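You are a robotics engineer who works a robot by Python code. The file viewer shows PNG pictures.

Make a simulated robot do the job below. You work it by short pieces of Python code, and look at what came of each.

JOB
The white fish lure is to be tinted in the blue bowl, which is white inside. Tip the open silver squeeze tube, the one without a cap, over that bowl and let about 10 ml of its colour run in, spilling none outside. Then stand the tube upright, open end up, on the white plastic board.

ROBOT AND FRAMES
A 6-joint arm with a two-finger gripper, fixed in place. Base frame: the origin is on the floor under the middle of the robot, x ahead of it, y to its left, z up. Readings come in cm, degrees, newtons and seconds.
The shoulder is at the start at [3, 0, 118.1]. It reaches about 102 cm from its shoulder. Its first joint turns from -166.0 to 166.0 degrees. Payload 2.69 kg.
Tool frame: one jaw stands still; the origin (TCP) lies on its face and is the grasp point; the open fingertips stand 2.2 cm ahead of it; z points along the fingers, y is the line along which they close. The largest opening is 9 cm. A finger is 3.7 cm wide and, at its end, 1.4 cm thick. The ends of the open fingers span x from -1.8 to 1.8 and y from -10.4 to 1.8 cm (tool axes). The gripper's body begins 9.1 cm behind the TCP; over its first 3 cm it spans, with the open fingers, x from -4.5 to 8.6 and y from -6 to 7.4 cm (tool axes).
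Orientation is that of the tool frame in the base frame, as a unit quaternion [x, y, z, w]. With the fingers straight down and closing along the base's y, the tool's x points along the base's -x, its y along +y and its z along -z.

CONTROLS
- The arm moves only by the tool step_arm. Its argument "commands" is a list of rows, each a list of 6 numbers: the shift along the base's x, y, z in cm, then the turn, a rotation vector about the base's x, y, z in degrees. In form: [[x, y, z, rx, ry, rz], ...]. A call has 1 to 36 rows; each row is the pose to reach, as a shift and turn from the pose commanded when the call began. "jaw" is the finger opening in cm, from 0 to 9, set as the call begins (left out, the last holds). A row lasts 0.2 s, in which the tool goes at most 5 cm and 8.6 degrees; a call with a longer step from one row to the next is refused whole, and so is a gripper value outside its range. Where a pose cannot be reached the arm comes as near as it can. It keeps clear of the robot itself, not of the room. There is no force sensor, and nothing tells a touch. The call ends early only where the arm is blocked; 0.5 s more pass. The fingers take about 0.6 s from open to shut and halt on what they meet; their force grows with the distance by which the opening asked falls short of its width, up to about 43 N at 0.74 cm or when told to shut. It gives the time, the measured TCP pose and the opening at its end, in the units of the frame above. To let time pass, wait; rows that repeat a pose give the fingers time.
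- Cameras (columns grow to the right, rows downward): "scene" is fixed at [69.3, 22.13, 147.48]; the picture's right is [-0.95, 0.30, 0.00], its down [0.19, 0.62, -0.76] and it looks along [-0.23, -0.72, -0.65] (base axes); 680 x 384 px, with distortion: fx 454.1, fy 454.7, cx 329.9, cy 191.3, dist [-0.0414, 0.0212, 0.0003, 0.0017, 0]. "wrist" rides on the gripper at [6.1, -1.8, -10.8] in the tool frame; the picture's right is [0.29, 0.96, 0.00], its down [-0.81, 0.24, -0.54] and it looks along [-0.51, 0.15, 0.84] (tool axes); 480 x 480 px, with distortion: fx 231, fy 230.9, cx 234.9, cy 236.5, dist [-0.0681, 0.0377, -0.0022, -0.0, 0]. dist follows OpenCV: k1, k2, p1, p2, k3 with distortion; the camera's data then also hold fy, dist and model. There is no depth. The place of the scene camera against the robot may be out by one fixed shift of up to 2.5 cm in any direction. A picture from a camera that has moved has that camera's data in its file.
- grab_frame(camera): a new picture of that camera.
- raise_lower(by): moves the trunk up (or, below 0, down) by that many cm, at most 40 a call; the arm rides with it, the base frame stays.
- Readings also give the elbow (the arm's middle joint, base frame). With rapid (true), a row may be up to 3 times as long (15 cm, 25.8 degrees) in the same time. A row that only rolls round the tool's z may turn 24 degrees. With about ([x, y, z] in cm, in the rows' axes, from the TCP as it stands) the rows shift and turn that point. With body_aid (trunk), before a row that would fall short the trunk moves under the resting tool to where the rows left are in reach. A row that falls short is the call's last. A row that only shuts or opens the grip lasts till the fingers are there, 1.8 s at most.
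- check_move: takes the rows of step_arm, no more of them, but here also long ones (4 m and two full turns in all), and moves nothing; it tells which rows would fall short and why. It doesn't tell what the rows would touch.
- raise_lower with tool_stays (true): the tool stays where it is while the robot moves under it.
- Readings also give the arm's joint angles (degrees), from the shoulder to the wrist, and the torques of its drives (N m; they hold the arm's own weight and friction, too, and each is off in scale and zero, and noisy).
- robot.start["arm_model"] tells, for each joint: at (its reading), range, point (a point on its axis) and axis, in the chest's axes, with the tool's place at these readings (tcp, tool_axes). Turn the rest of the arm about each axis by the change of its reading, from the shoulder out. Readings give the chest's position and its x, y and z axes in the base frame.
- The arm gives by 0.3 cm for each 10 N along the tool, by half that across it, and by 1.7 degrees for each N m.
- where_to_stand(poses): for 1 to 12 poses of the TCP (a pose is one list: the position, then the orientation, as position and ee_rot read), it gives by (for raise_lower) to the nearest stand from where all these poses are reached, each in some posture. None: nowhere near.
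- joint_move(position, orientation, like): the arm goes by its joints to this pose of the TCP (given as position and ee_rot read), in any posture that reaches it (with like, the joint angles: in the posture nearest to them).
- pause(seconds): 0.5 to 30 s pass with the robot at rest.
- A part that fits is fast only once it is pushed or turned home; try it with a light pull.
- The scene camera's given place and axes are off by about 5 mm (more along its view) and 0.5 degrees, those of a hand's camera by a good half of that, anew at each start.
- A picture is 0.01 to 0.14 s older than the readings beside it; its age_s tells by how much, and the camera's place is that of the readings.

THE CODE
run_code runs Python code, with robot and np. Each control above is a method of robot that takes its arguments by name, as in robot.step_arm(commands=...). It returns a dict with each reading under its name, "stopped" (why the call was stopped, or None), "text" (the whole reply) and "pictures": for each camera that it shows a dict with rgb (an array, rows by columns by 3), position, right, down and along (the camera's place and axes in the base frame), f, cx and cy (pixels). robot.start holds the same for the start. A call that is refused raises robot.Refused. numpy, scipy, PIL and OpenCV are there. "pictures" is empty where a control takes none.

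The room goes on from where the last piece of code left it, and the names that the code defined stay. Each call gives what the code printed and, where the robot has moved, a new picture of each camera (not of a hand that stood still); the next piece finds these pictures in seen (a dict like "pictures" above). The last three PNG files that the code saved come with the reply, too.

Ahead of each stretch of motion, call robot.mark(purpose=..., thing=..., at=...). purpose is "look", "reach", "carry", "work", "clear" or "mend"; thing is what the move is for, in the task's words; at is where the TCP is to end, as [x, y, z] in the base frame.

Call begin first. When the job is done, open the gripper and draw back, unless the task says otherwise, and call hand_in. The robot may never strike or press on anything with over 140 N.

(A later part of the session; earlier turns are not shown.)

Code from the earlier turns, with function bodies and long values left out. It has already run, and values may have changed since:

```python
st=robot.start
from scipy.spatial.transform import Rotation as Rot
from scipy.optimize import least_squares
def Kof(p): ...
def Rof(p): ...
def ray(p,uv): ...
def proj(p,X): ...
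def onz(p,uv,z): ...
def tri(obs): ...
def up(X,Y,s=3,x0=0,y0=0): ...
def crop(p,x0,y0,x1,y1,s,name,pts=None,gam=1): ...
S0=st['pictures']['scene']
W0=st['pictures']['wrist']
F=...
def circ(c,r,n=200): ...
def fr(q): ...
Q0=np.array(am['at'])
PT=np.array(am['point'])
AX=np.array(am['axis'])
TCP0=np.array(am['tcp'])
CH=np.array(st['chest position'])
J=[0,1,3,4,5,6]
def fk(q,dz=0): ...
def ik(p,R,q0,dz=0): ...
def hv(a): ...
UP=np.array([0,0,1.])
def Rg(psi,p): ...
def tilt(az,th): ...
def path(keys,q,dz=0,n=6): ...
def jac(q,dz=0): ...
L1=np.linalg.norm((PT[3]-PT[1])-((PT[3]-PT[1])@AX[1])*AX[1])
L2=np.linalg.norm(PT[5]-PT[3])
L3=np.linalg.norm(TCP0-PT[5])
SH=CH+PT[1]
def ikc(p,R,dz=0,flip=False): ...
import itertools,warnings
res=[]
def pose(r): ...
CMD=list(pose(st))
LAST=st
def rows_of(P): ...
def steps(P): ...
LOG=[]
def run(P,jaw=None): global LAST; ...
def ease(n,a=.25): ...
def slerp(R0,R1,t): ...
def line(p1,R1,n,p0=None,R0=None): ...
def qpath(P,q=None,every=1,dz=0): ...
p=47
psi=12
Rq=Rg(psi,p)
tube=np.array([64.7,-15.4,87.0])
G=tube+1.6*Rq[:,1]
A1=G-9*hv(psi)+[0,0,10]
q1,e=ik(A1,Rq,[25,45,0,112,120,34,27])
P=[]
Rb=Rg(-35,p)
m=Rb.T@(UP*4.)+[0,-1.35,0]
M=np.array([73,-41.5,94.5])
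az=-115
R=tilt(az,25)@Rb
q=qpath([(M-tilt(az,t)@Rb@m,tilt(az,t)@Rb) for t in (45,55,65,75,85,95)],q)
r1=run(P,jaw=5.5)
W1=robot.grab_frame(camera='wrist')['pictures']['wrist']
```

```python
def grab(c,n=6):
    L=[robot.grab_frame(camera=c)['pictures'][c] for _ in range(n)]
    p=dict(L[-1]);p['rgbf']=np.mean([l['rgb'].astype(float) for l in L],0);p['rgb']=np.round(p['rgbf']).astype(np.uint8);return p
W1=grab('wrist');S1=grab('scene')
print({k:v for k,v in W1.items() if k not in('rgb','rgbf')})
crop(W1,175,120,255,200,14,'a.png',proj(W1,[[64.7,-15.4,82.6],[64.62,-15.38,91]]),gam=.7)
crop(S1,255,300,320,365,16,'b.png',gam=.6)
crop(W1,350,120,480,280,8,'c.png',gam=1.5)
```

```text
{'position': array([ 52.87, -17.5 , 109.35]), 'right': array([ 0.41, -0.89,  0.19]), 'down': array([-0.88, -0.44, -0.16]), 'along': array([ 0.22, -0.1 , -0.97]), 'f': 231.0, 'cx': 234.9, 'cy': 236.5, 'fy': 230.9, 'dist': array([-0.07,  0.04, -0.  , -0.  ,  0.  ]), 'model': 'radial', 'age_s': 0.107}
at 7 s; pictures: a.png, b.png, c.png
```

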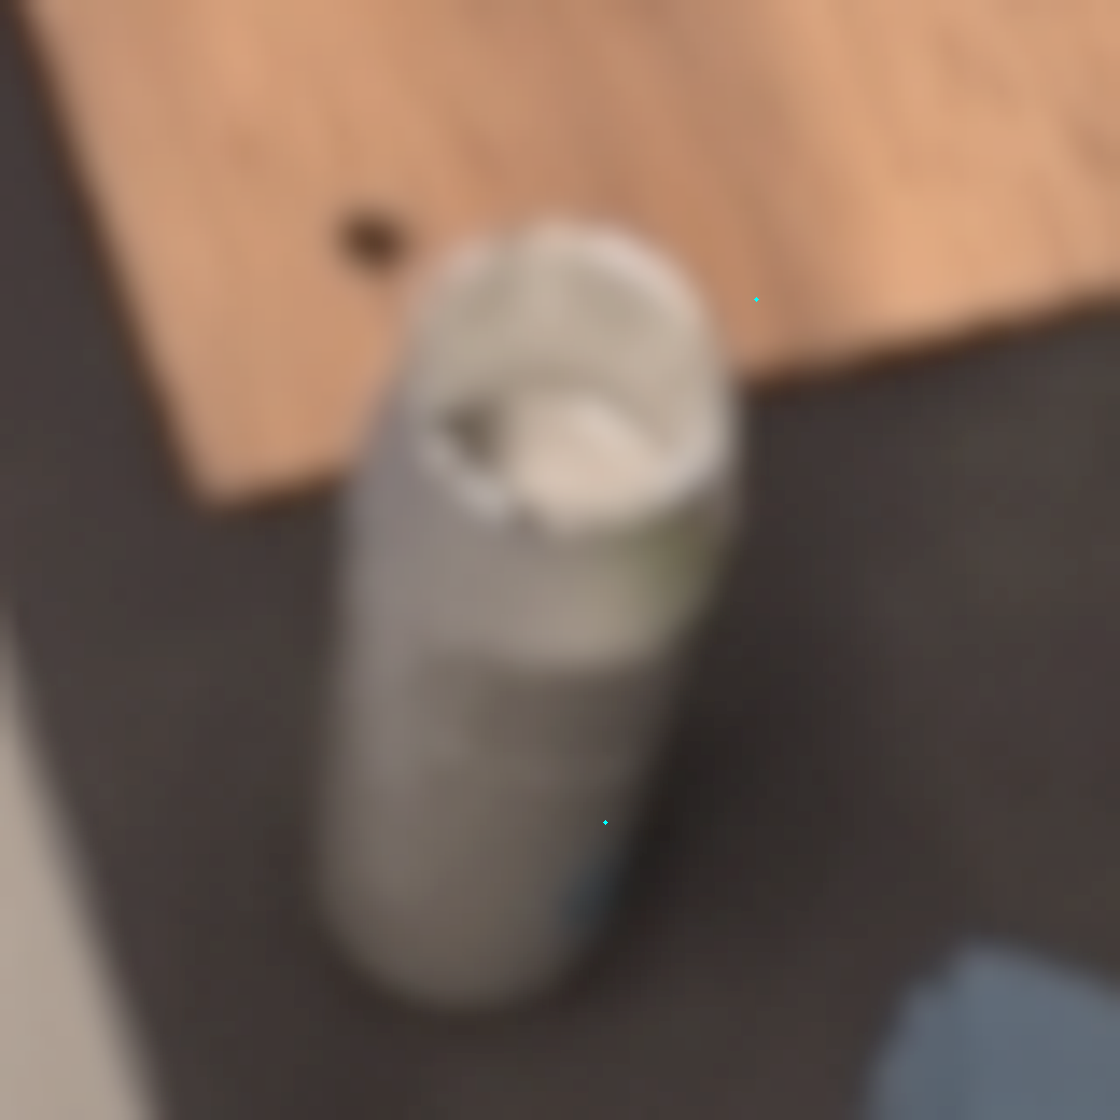

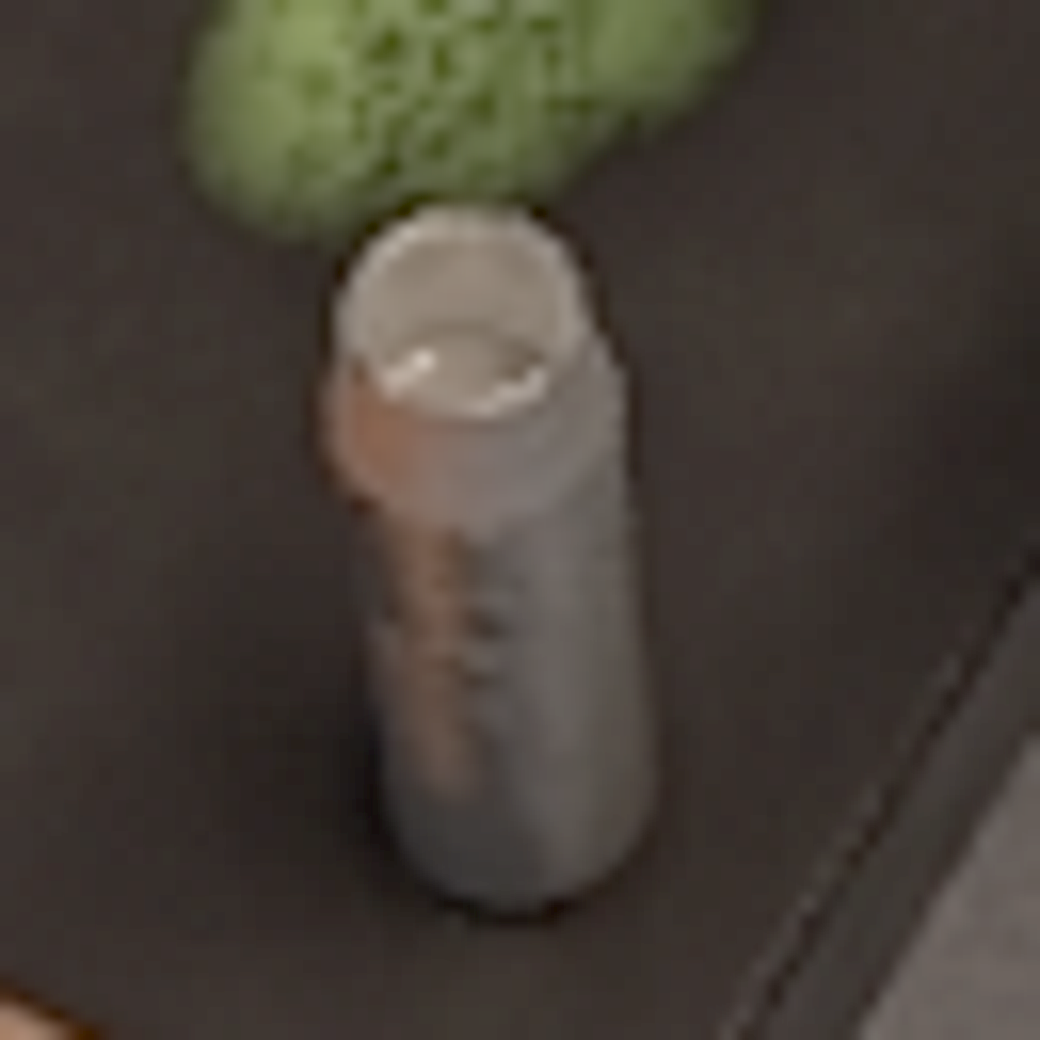

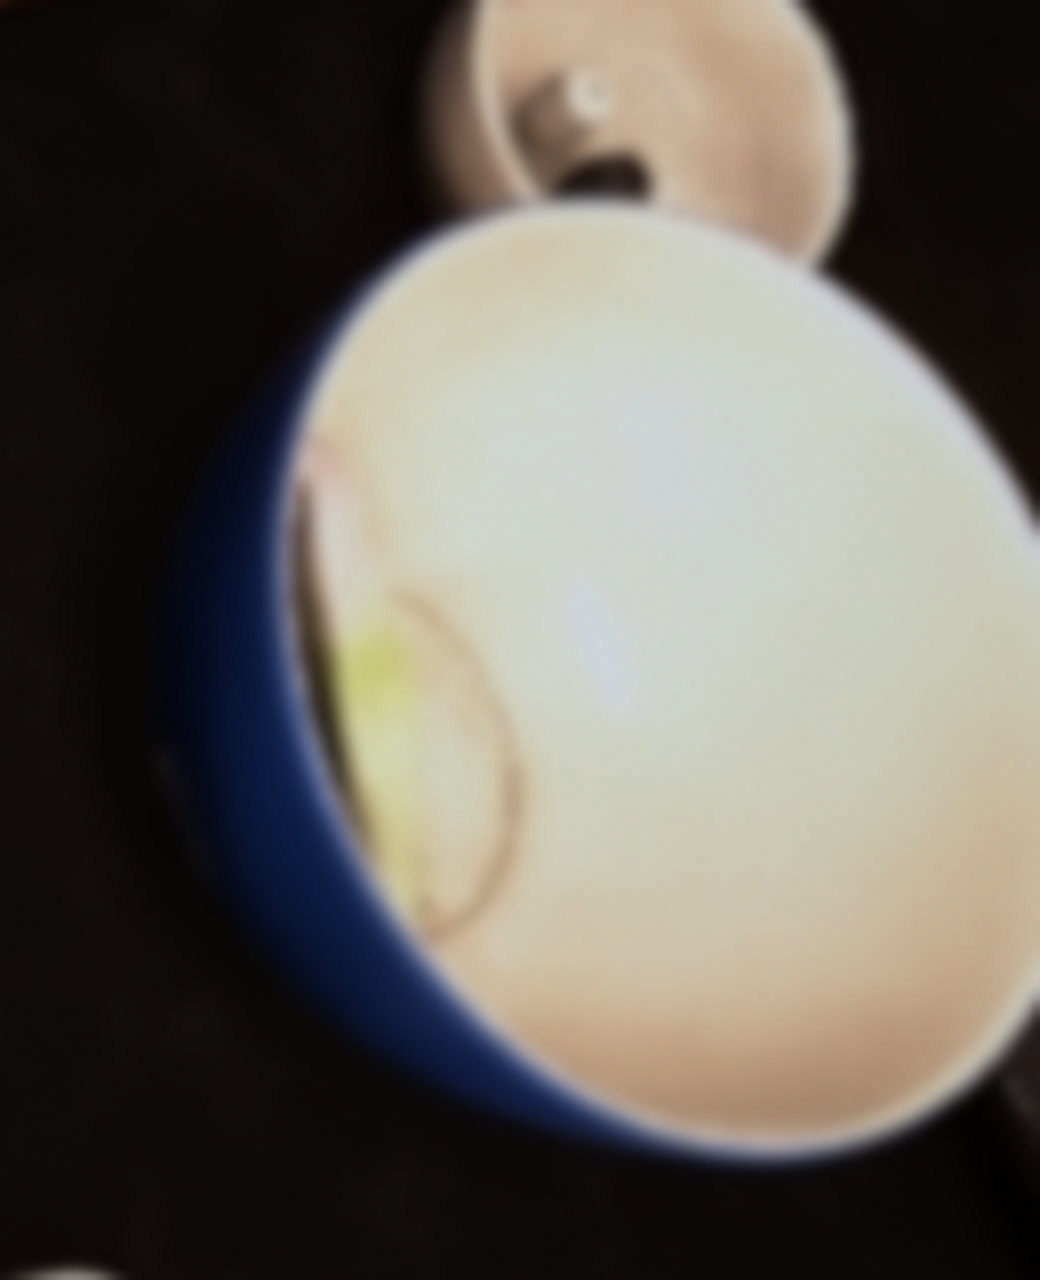

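```python
crop(W1,170,0,480,200,6,'a.png',gam=.8)
crop(S1,0,220,340,384,6,'b.png',gam=.7)
crop(W1,280,260,480,480,6,'c.png',gam=1)
```

```text
at 7 s; pictures: a.png, c.png
```

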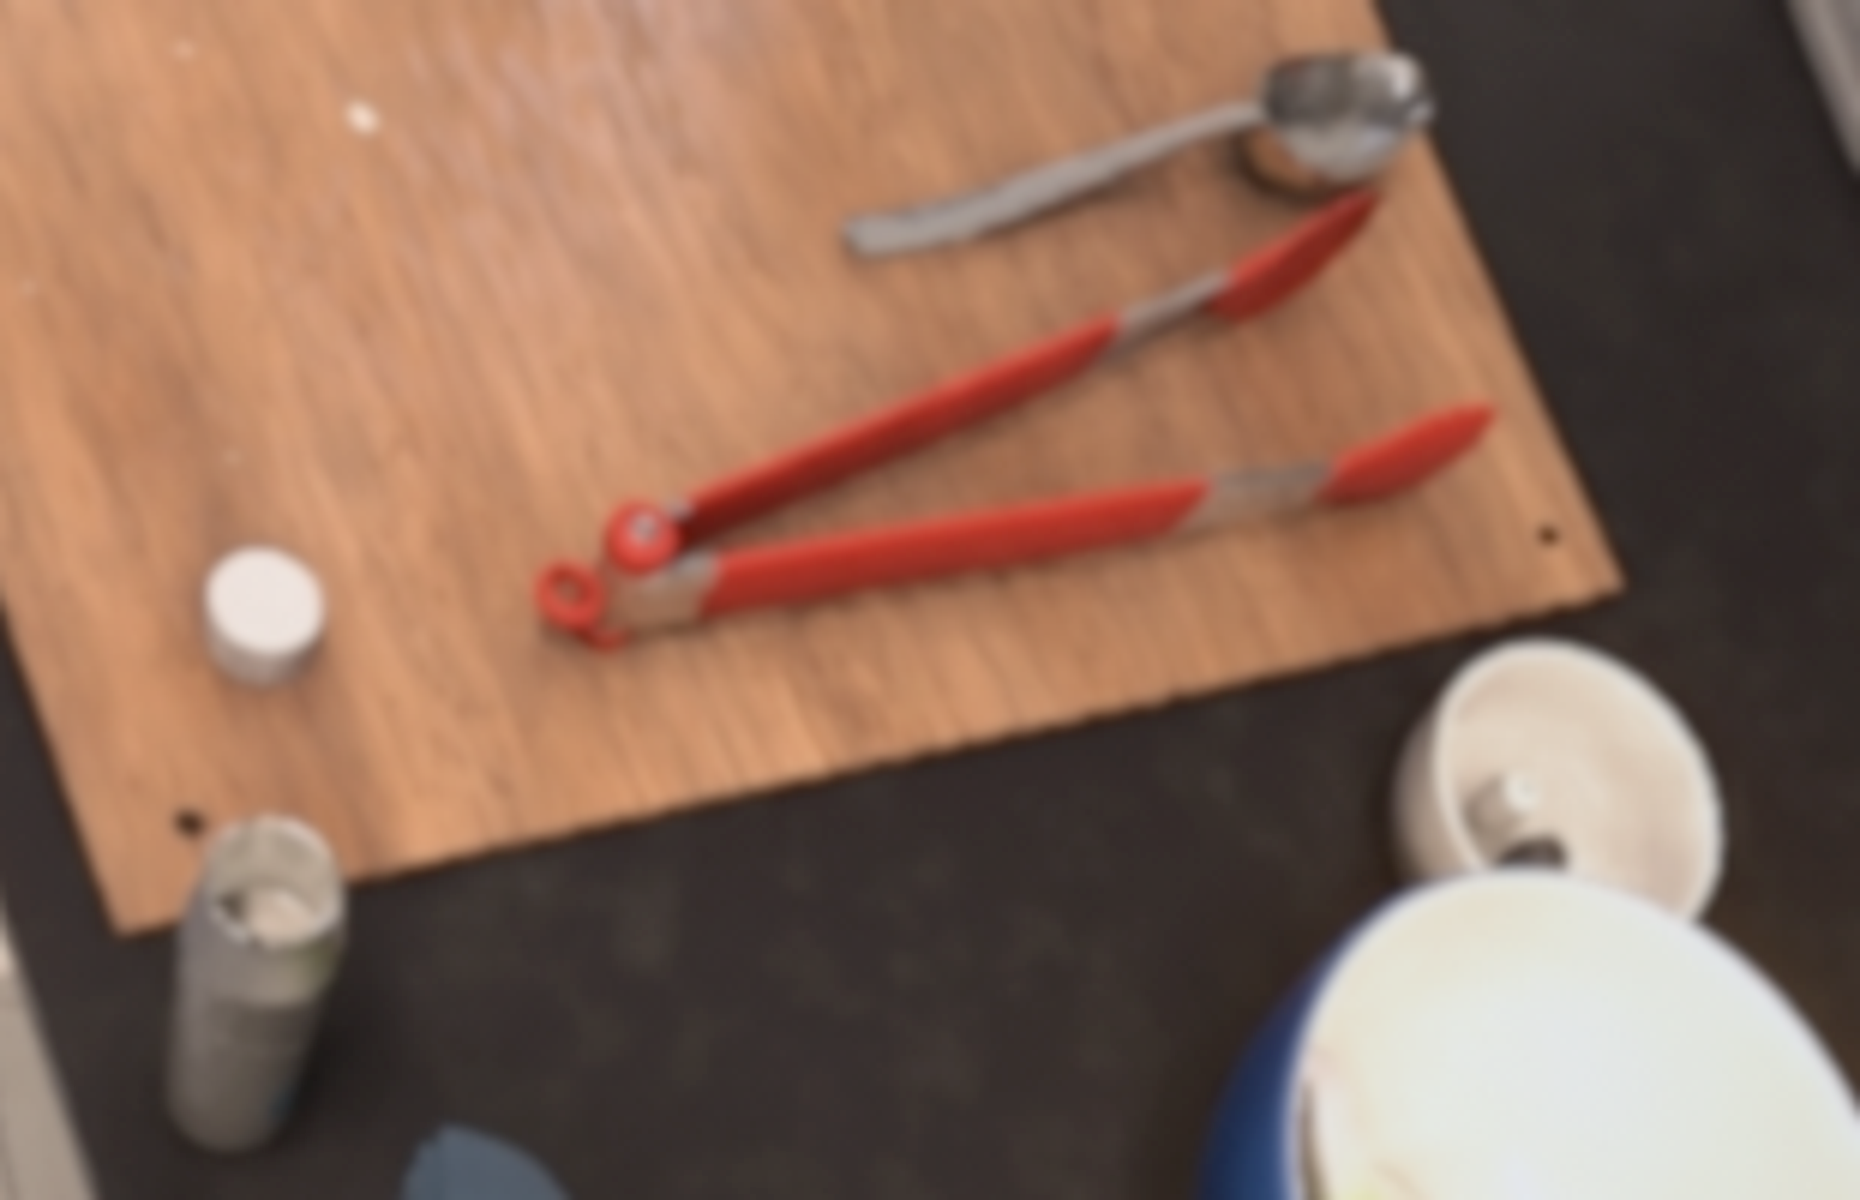

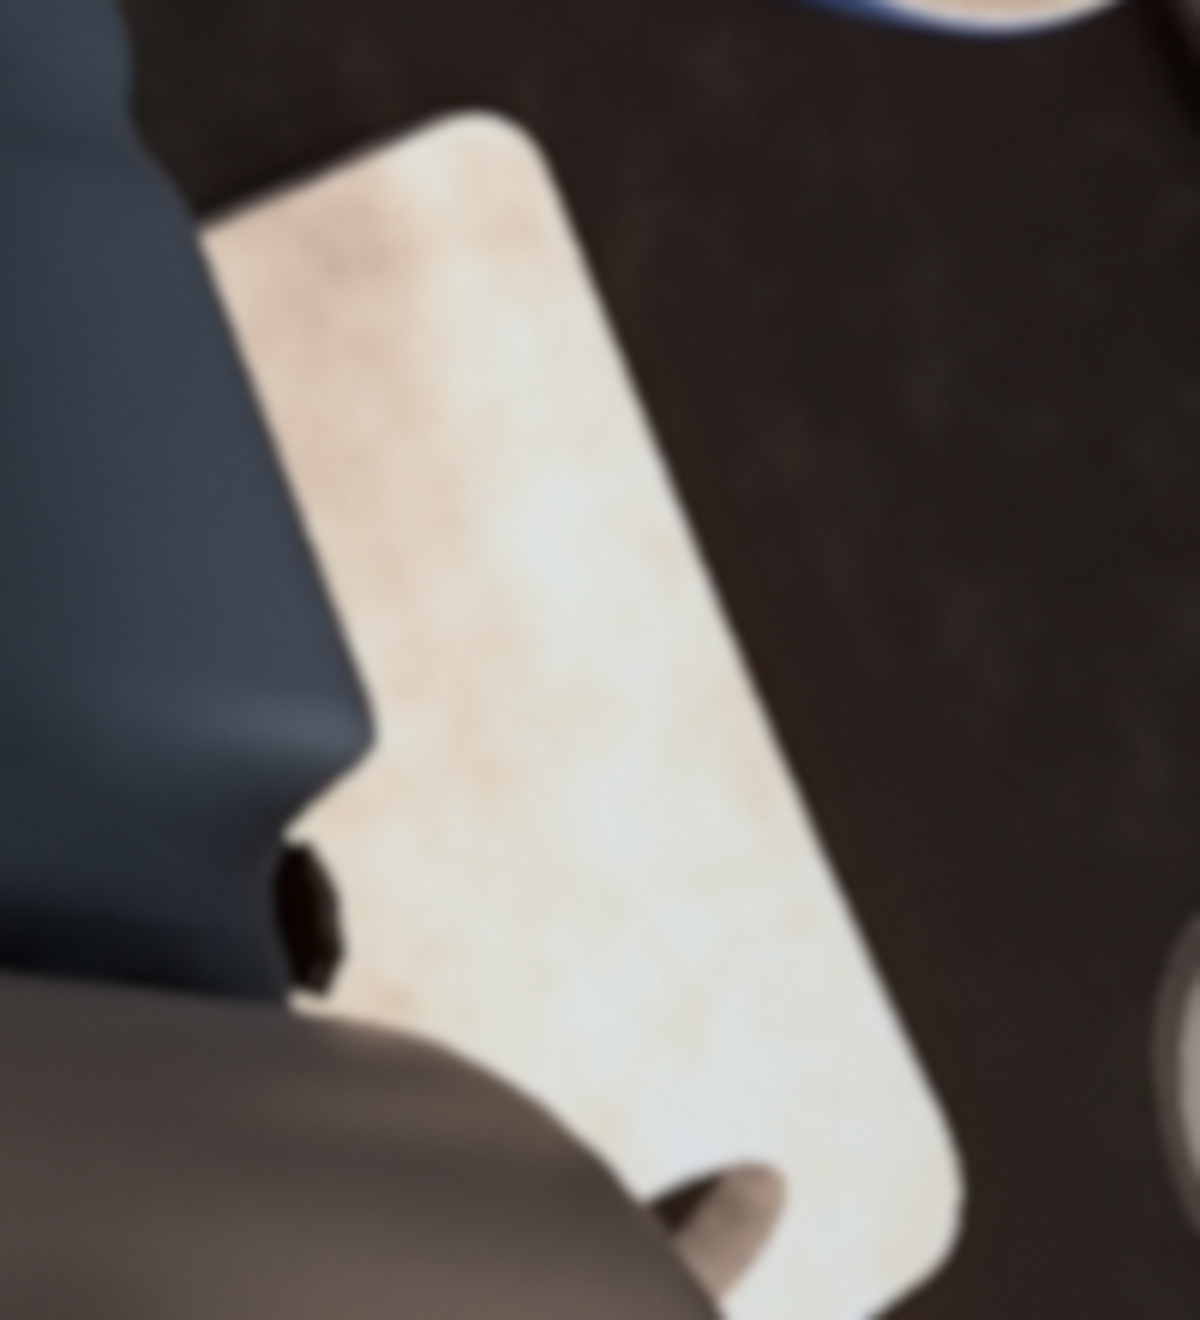

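```python
CAMS={'S':S0,'W0':W0,'W1':W1}
OBS={}
for k,(a,b) in F.items():
    if k not in('cap','weights','brand'): OBS[k]={'S':up(*a),'W0':up(*b)}
u1=lambda a,b:up(a,b,6,170,0)
OBS['wood']['W1']=u1(1627,588)
OBS['hole1']['W1']=up(778,1172,6,280,260)
OBS['wood1']={'S':up(836,1126),'W1':u1(120,940)}
OBS['wh1']={'S':up(776,1139.5),'W1':u1(188,822)}
OBS['wh2']={'S':up(210,827),'W1':u1(1548,535)}
OBS['pivot']={'S':up(555,1057),'W1':u1(645,527)}
OBS['ring']={'S':up(582,1080),'W1':u1(570,592)}
OBS['tip1']={'S':up(214,858),'W1':u1(1494,410)}
OBS['tip2']={'S':up(121,951),'W1':u1(1378,195)}
OBS['mouth']={'S':up(460,312,16,255,300),'W1':up(567,372,14,175,120)}
OBS['bead']={'S':up(280,600,7,90,170),'W1':u1(1523,793)}
def adj(name,x):
    p=dict(CAMS[name]);R=Rof(p)
    if name[0]=='S':
        p['position']=np.array(p['position'])+x[0:3];R=Rot.from_rotvec(np.radians(x[3:6])).as_matrix()@R
    else:
        p['position']=np.array(p['position'])+R.T@x[6:9];R=Rot.from_rotvec(np.radians(x[9:12])).as_matrix()@R
    p['right'],p['down'],p['along']=R;return p
def ba(flat=('wood','wood1','wh1','wh2')):
    ks=list(OBS);X0=np.array([tri([(CAMS[c],uv) for c,uv in OBS[k].items()])[0] for k in ks])
    def f(v):
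        x=v[:12];X=v[12:].reshape(-1,3);C={c:adj(c,x) for c in CAMS};o=[x/np.r_[[1.3]*3,[.4]*3,[.2]*3,[.25]*3]]
        for k,XX in zip(ks,X):
            for c,uv in OBS[k].items(): o.append((proj(C[c],XX)[0]-uv)/(1. if c=='W0' else .5))
        z=np.array([X[ks.index(k),2] for k in flat]);o.append((z-z.mean())/.05)
        return np.concatenate(o)
    r=least_squares(f,np.r_[np.zeros(12),X0.ravel()],loss='soft_l1');print('x',r.x[:12],'rms',np.sqrt(np.mean(r.fun**2)))
    X=dict(zip(ks,r.x[12:].reshape(-1,3)))
    for k in ks: print(k,X[k])
    return r.x[:12],X
xc,XP=ba()
```

```text
x [-0.83  0.19 -0.89  0.21  0.   -0.01  0.08 -0.08 -0.02 -0.06 -0.17  0.04] rms 0.3889732617878666
corner [ 19.55 -54.79  81.73]
hole1 [ 44.45 -50.83  82.88]
hole2 [ 38.66 -44.94  83.18]
wood [ 97.9  -42.93  82.14]
disp [ 72.27 -58.21  83.55]
T [ 68.41 -62.19  83.81]
wood1 [ 66.05 -11.06  82.12]
wh1 [ 69.11 -11.13  82.17]
wh2 [ 98.14 -40.19  82.13]
pivot [ 78.7  -16.95  85.28]
ring [ 77.7  -16.14  83.83]
tip1 [ 96.57 -35.46  84.64]
tip2 [100.72 -30.34  84.61]
mouth [ 63.92 -14.58  90.65]
bead [ 87.24 -40.19  83.9 ]
at 7 s; pictures: none, as the robot has not moved
```

```python
tube=np.array([63.9,-14.6,86.7])
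A2=tube+2.2*Rq[:,1]-0.6*hv(psi)+[0,0,6.8]
robot.mark(purpose='reach',thing='open silver squeeze tube',at=[float(x) for x in tube+1.4*Rq[:,1]])
P=line(A2,Rq,7);print(steps(P));r2=run(P)
W2=grab('wrist');S2=grab('scene')
c=proj(adj('W1',xc)|{k:W2[k] for k in('position','right','down','along')},[63.9,-14.6,90.65])[0];print(c)
x0,y0=int(c[0])-40,int(c[1])-35
print(x0,y0)
crop(W2,x0,y0,x0+80,y0+80,14,'a.png',gam=.8)
crop(W2,0,0,480,480,3,'w.png')
```

```text
(np.float64(1.4911739202416339), np.float64(6.705343465355133e-14))
t 9.0 stopped None pos [ 63.76 -16.62  93.56] err [-0.01  0.26  0.06] [ 0.21  0.21 -0.06] grip 5.48 q [24.1, 44.2, 0.0, 113.7, 120.2, 27.7, 28.8]
[201.29 223.01]
161 188
at 9 s; pictures: scene, wrist, a.png, w.png
```

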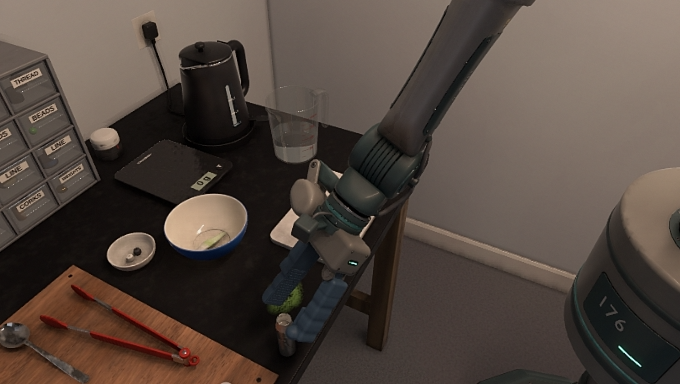

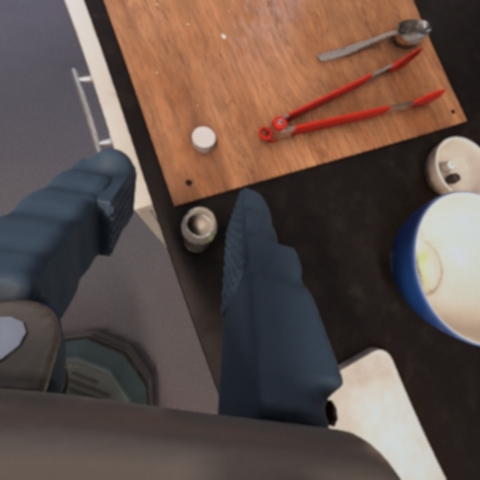

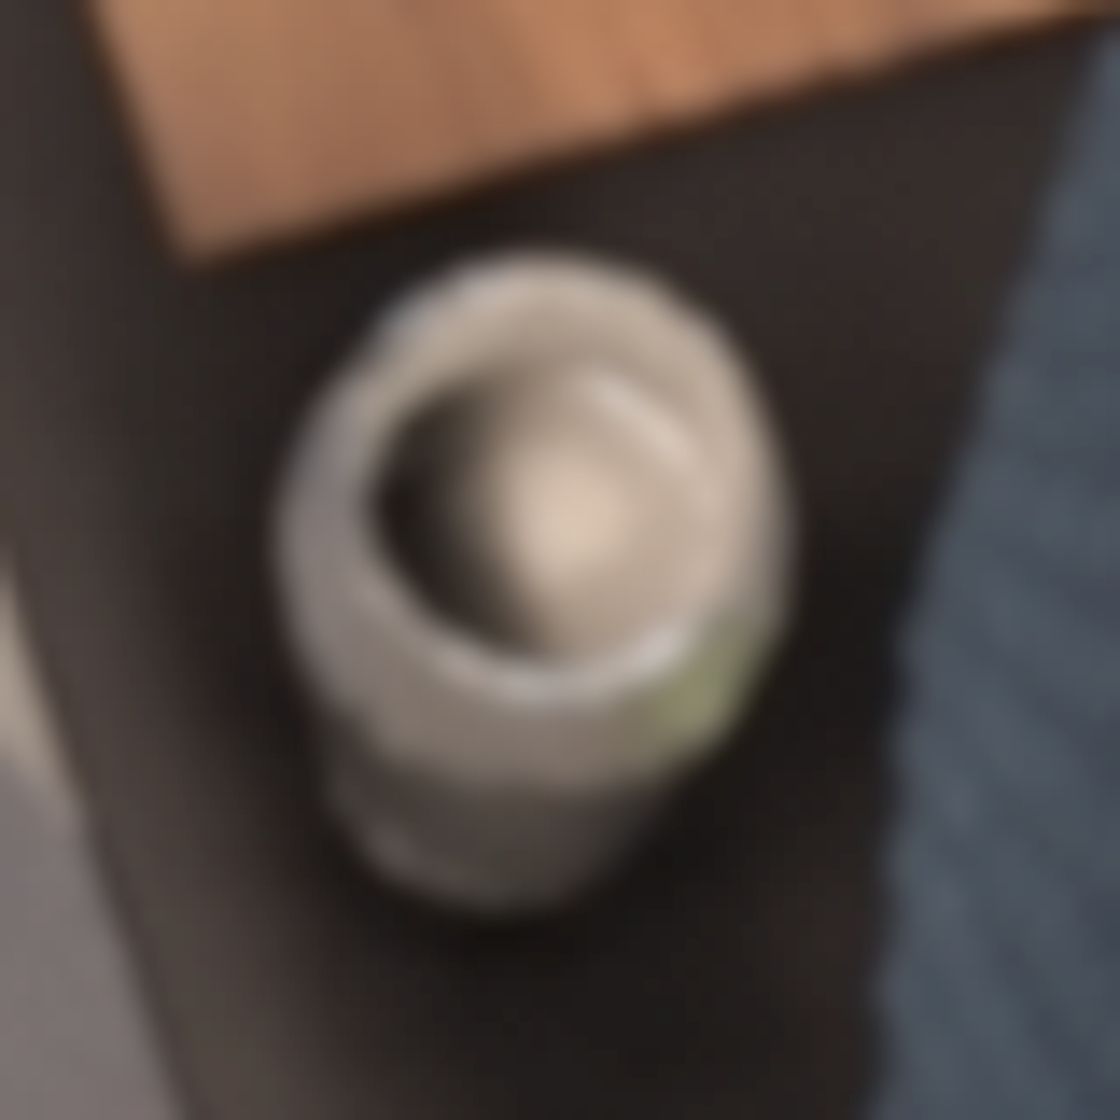

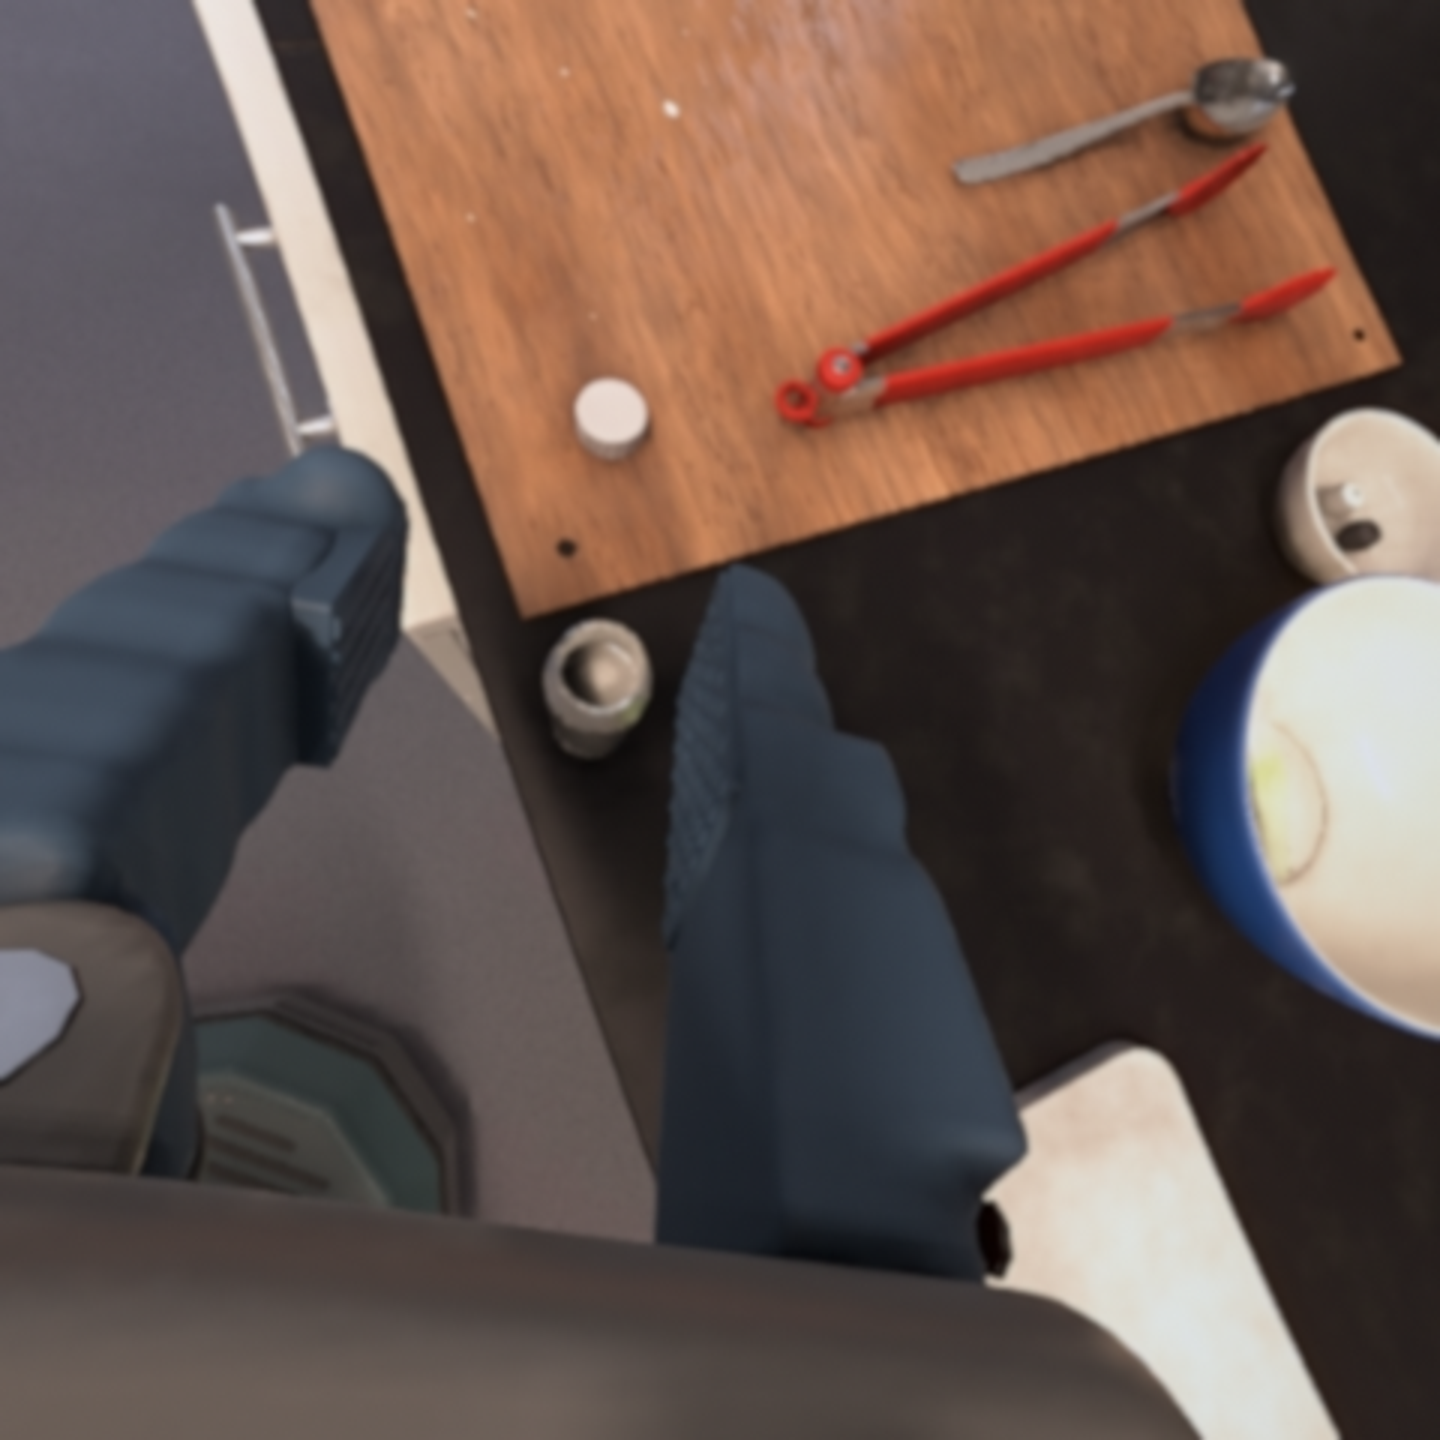

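```python
W2=grab('wrist',30)
CAMS['W2']=W2
for k,uv in {'wood':(1403,362),'wood1':(524,619),'wh1':(566.5,547.5),'wh2':(1358.5,334),'pivot':(842,365),'ring':(796,400),'tip1':(1335,272),'tip2':(1267,146),'bead':(1353,493)}.items(): OBS[k]['W2']=up(*uv)
OBS['mouth']['W2']=up(552,478,14,161,188)
OBS['spk']={'W1':u1(362,117),'W2':up(671,108)}
OBS['capt']={'W1':u1(264,600),'W2':up(611,411)}
xc,XP=ba()
def deconv(p,sig=1.1,lam=.004):
    im=p.get('rgbf',p['rgb']).astype(float);H,Wd=im.shape[:2]
    fy=np.fft.fftfreq(H)[:,None];fx=np.fft.fftfreq(Wd)[None];Gk=np.exp(-2*np.pi**2*sig**2*(fx**2+fy**2))
    o=np.stack([np.fft.ifft2(np.fft.fft2(im[...,c])*Gk*(1+lam)/(Gk**2+lam)).real for c in range(3)],-1)
    q=dict(p);q['rgb']=np.clip(o,0,255).astype(np.uint8);return q
D2=deconv(W2);crop(D2,171,196,231,260,18,'a.png',gam=.8)
D1=deconv(W1,lam=.008);crop(D1,185,130,245,194,18,'b.png',gam=.8)
C2=adj('W2',xc);m0=XP['mouth'];print(C2['position']-m0)
pts=np.vstack([proj(C2,circ(m0-[0,0,d],r,50)) for d,r in((0,1.05),(1.3,1.4),(8.6,1.4))])
crop(D2,171,196,231,260,18,'c.png',pts,gam=.8)
```

```text
x [-0.7   0.25 -0.57  0.47 -0.1  -0.62  0.16  0.04  0.   -0.46 -0.03 -0.49] rms 0.769074585749868
corner [ 19.24 -54.71  81.02]
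hole1 [ 44.28 -50.88  82.43]
hole2 [ 38.57 -44.89  82.73]
wood [ 98.23 -43.43  82.04]
disp [ 72.24 -58.69  83.15]
T [ 68.32 -62.62  83.41]
wood1 [ 66.43 -10.99  82.01]
wh1 [ 69.46 -11.12  82.05]
wh2 [ 98.5  -40.73  82.03]
pivot [ 79.08 -17.12  85.17]
ring [ 78.06 -16.25  83.7 ]
tip1 [ 96.92 -35.97  84.55]
tip2 [101.13 -30.81  84.62]
mouth [ 64.16 -14.59  90.44]
bead [ 87.49 -40.54  83.77]
spk [90.5  -5.88 81.07]
capt [ 74.5  -10.41  83.09]
[-3.54 -0.92 15.33]
at 9 s; pictures: a.png, b.png, c.png
```

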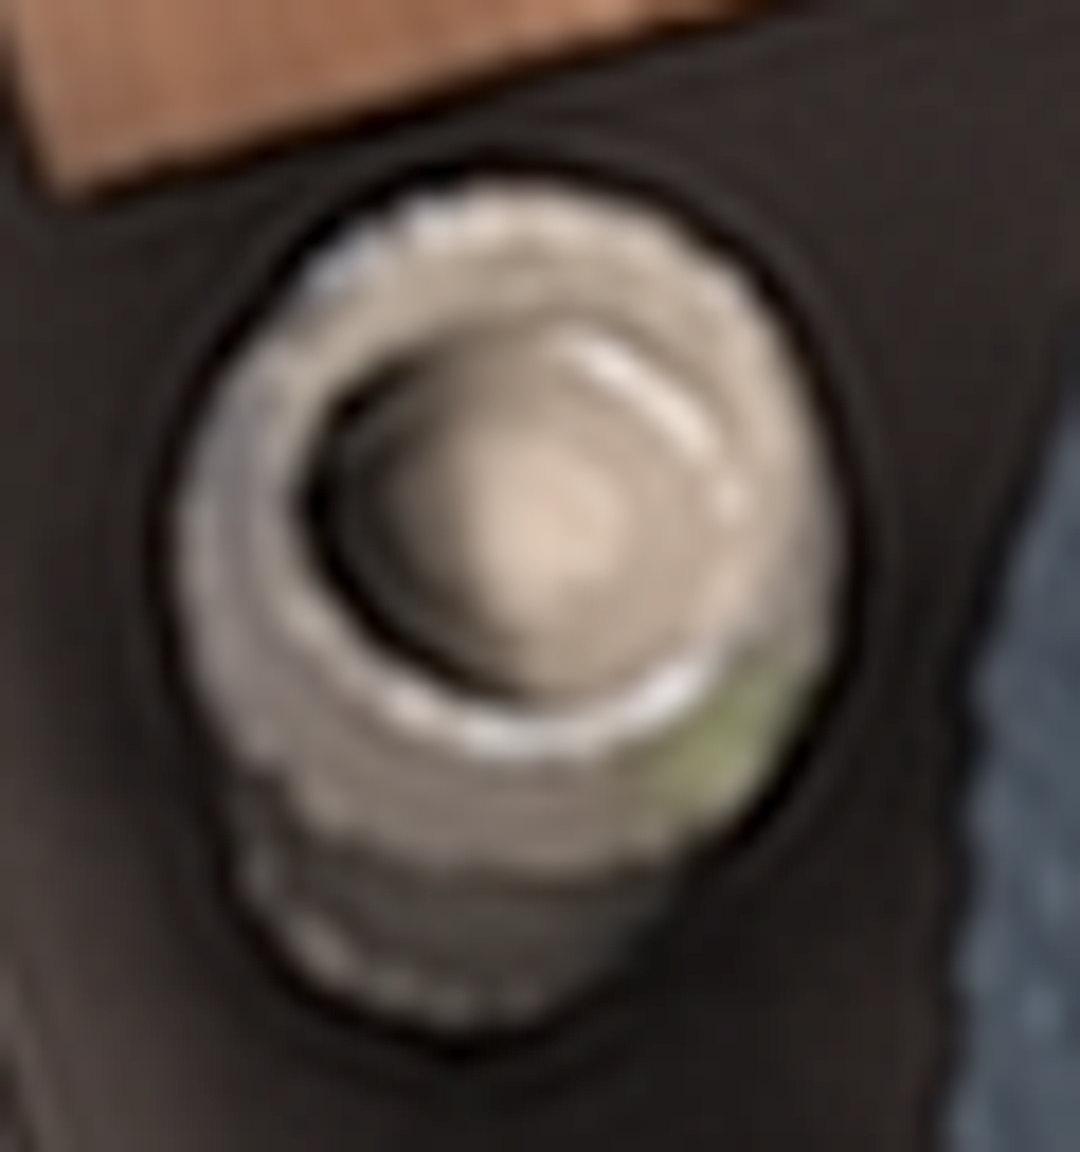

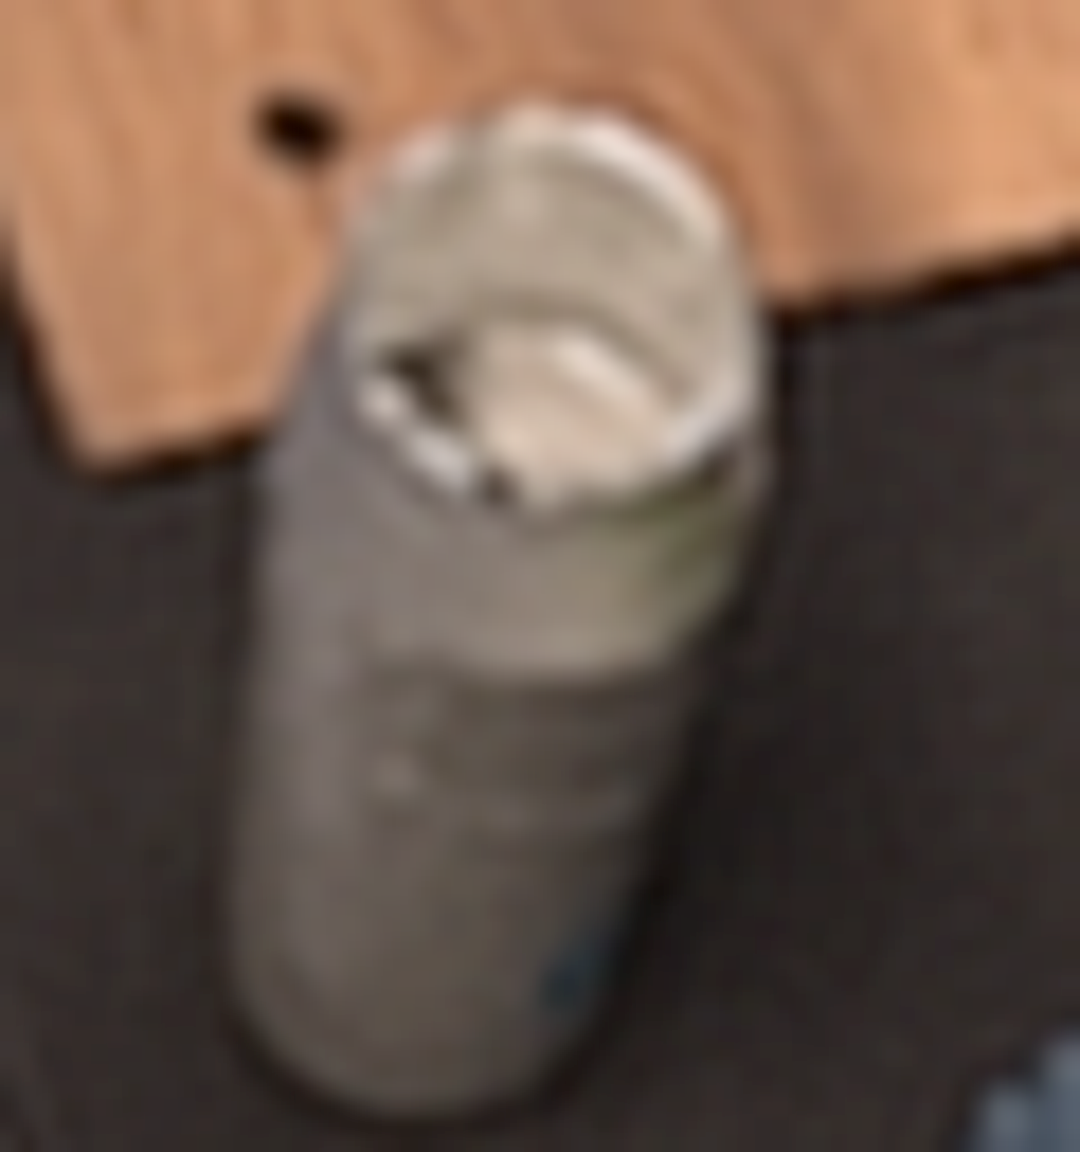

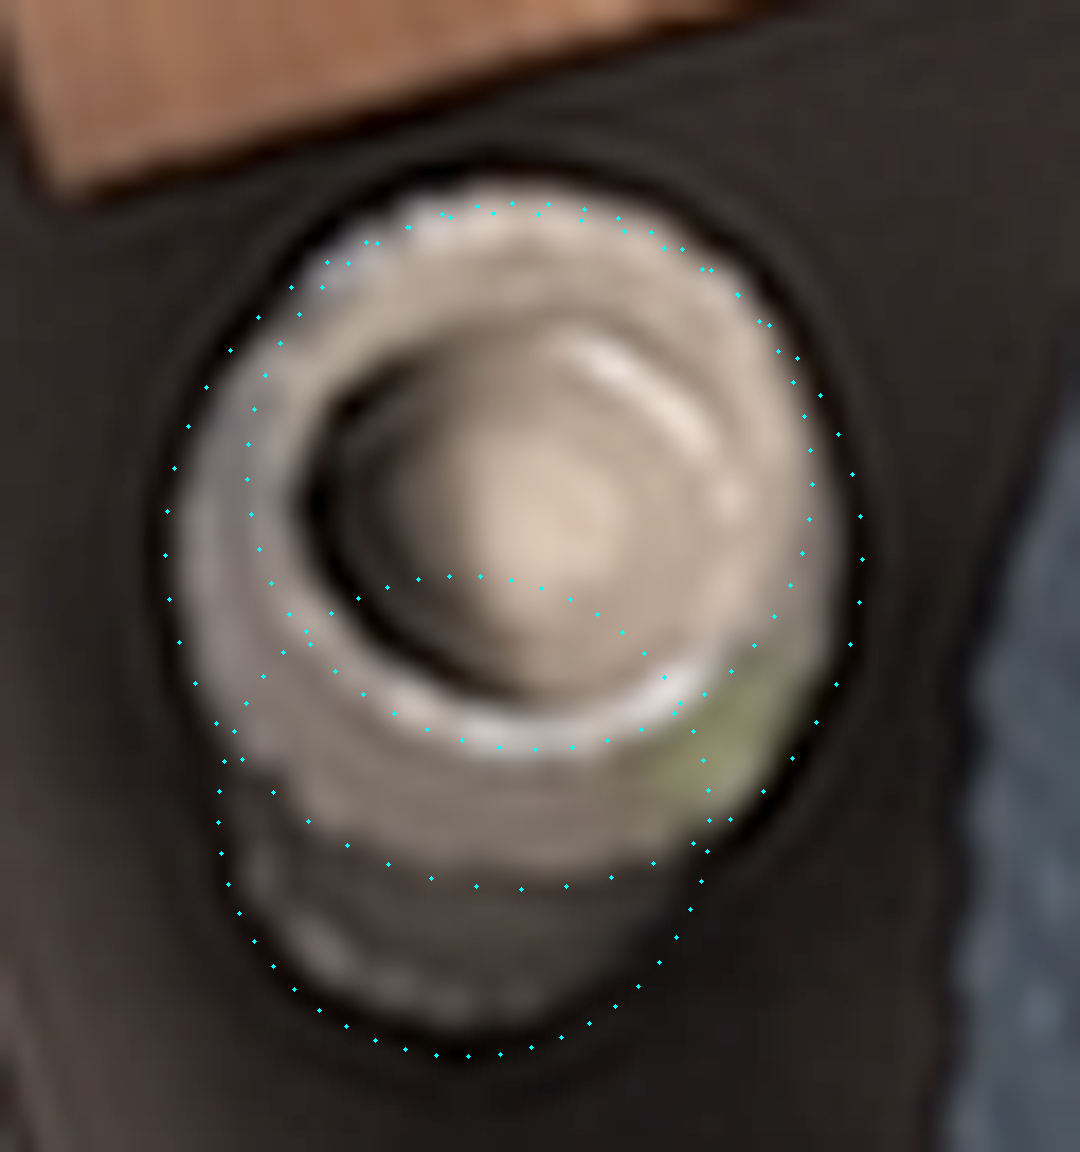

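```python
pm,Rm=pose(r2)
ma=onz(W2,OBS['mouth']['W2'],90.5);mb=onz(C2,OBS['mouth']['W2'],90.5);print(ma,mb,Rm.T@(ma-pm),Rm.T@(mb-pm))
mm=(ma+mb)/2
Gm=np.r_[mm[:2],85.7]-0.5*hv(psi)+1.55*Rq[:,1]
G=CMD[0]+Gm-pm;print(Gm,G)
p0=CMD[0].copy();P=[]
for t in ease(8):
    pp=p0+(G-p0)*t; P.append((pp,Rq))
r3=run(P)
W3=grab('wrist',20);S3=grab('scene')
D3=deconv(W3);crop(D3,150,130,300,290,8,'a.png',gam=.8)
crop(S3,235,270,345,370,10,'b.png',gam=.6)
```

```text
[ 63.98 -14.47  90.5 ] [ 64.15 -14.58  90.5 ] [-1.61 -2.04  2.7 ] [-1.5 -1.9  2.8]
[ 63.9  -16.15  85.7 ] [ 63.91 -16.4   85.64]
t 11.1 stopped None pos [ 63.83 -16.44  85.79] err [-0.08 -0.04  0.15] [ 0.21  0.21 -0.06] grip 5.48 q [23.7, 54.2, 0.0, 110.7, 130.9, 31.8, 17.0]
at 11 s; pictures: scene, wrist, a.png, b.png
```

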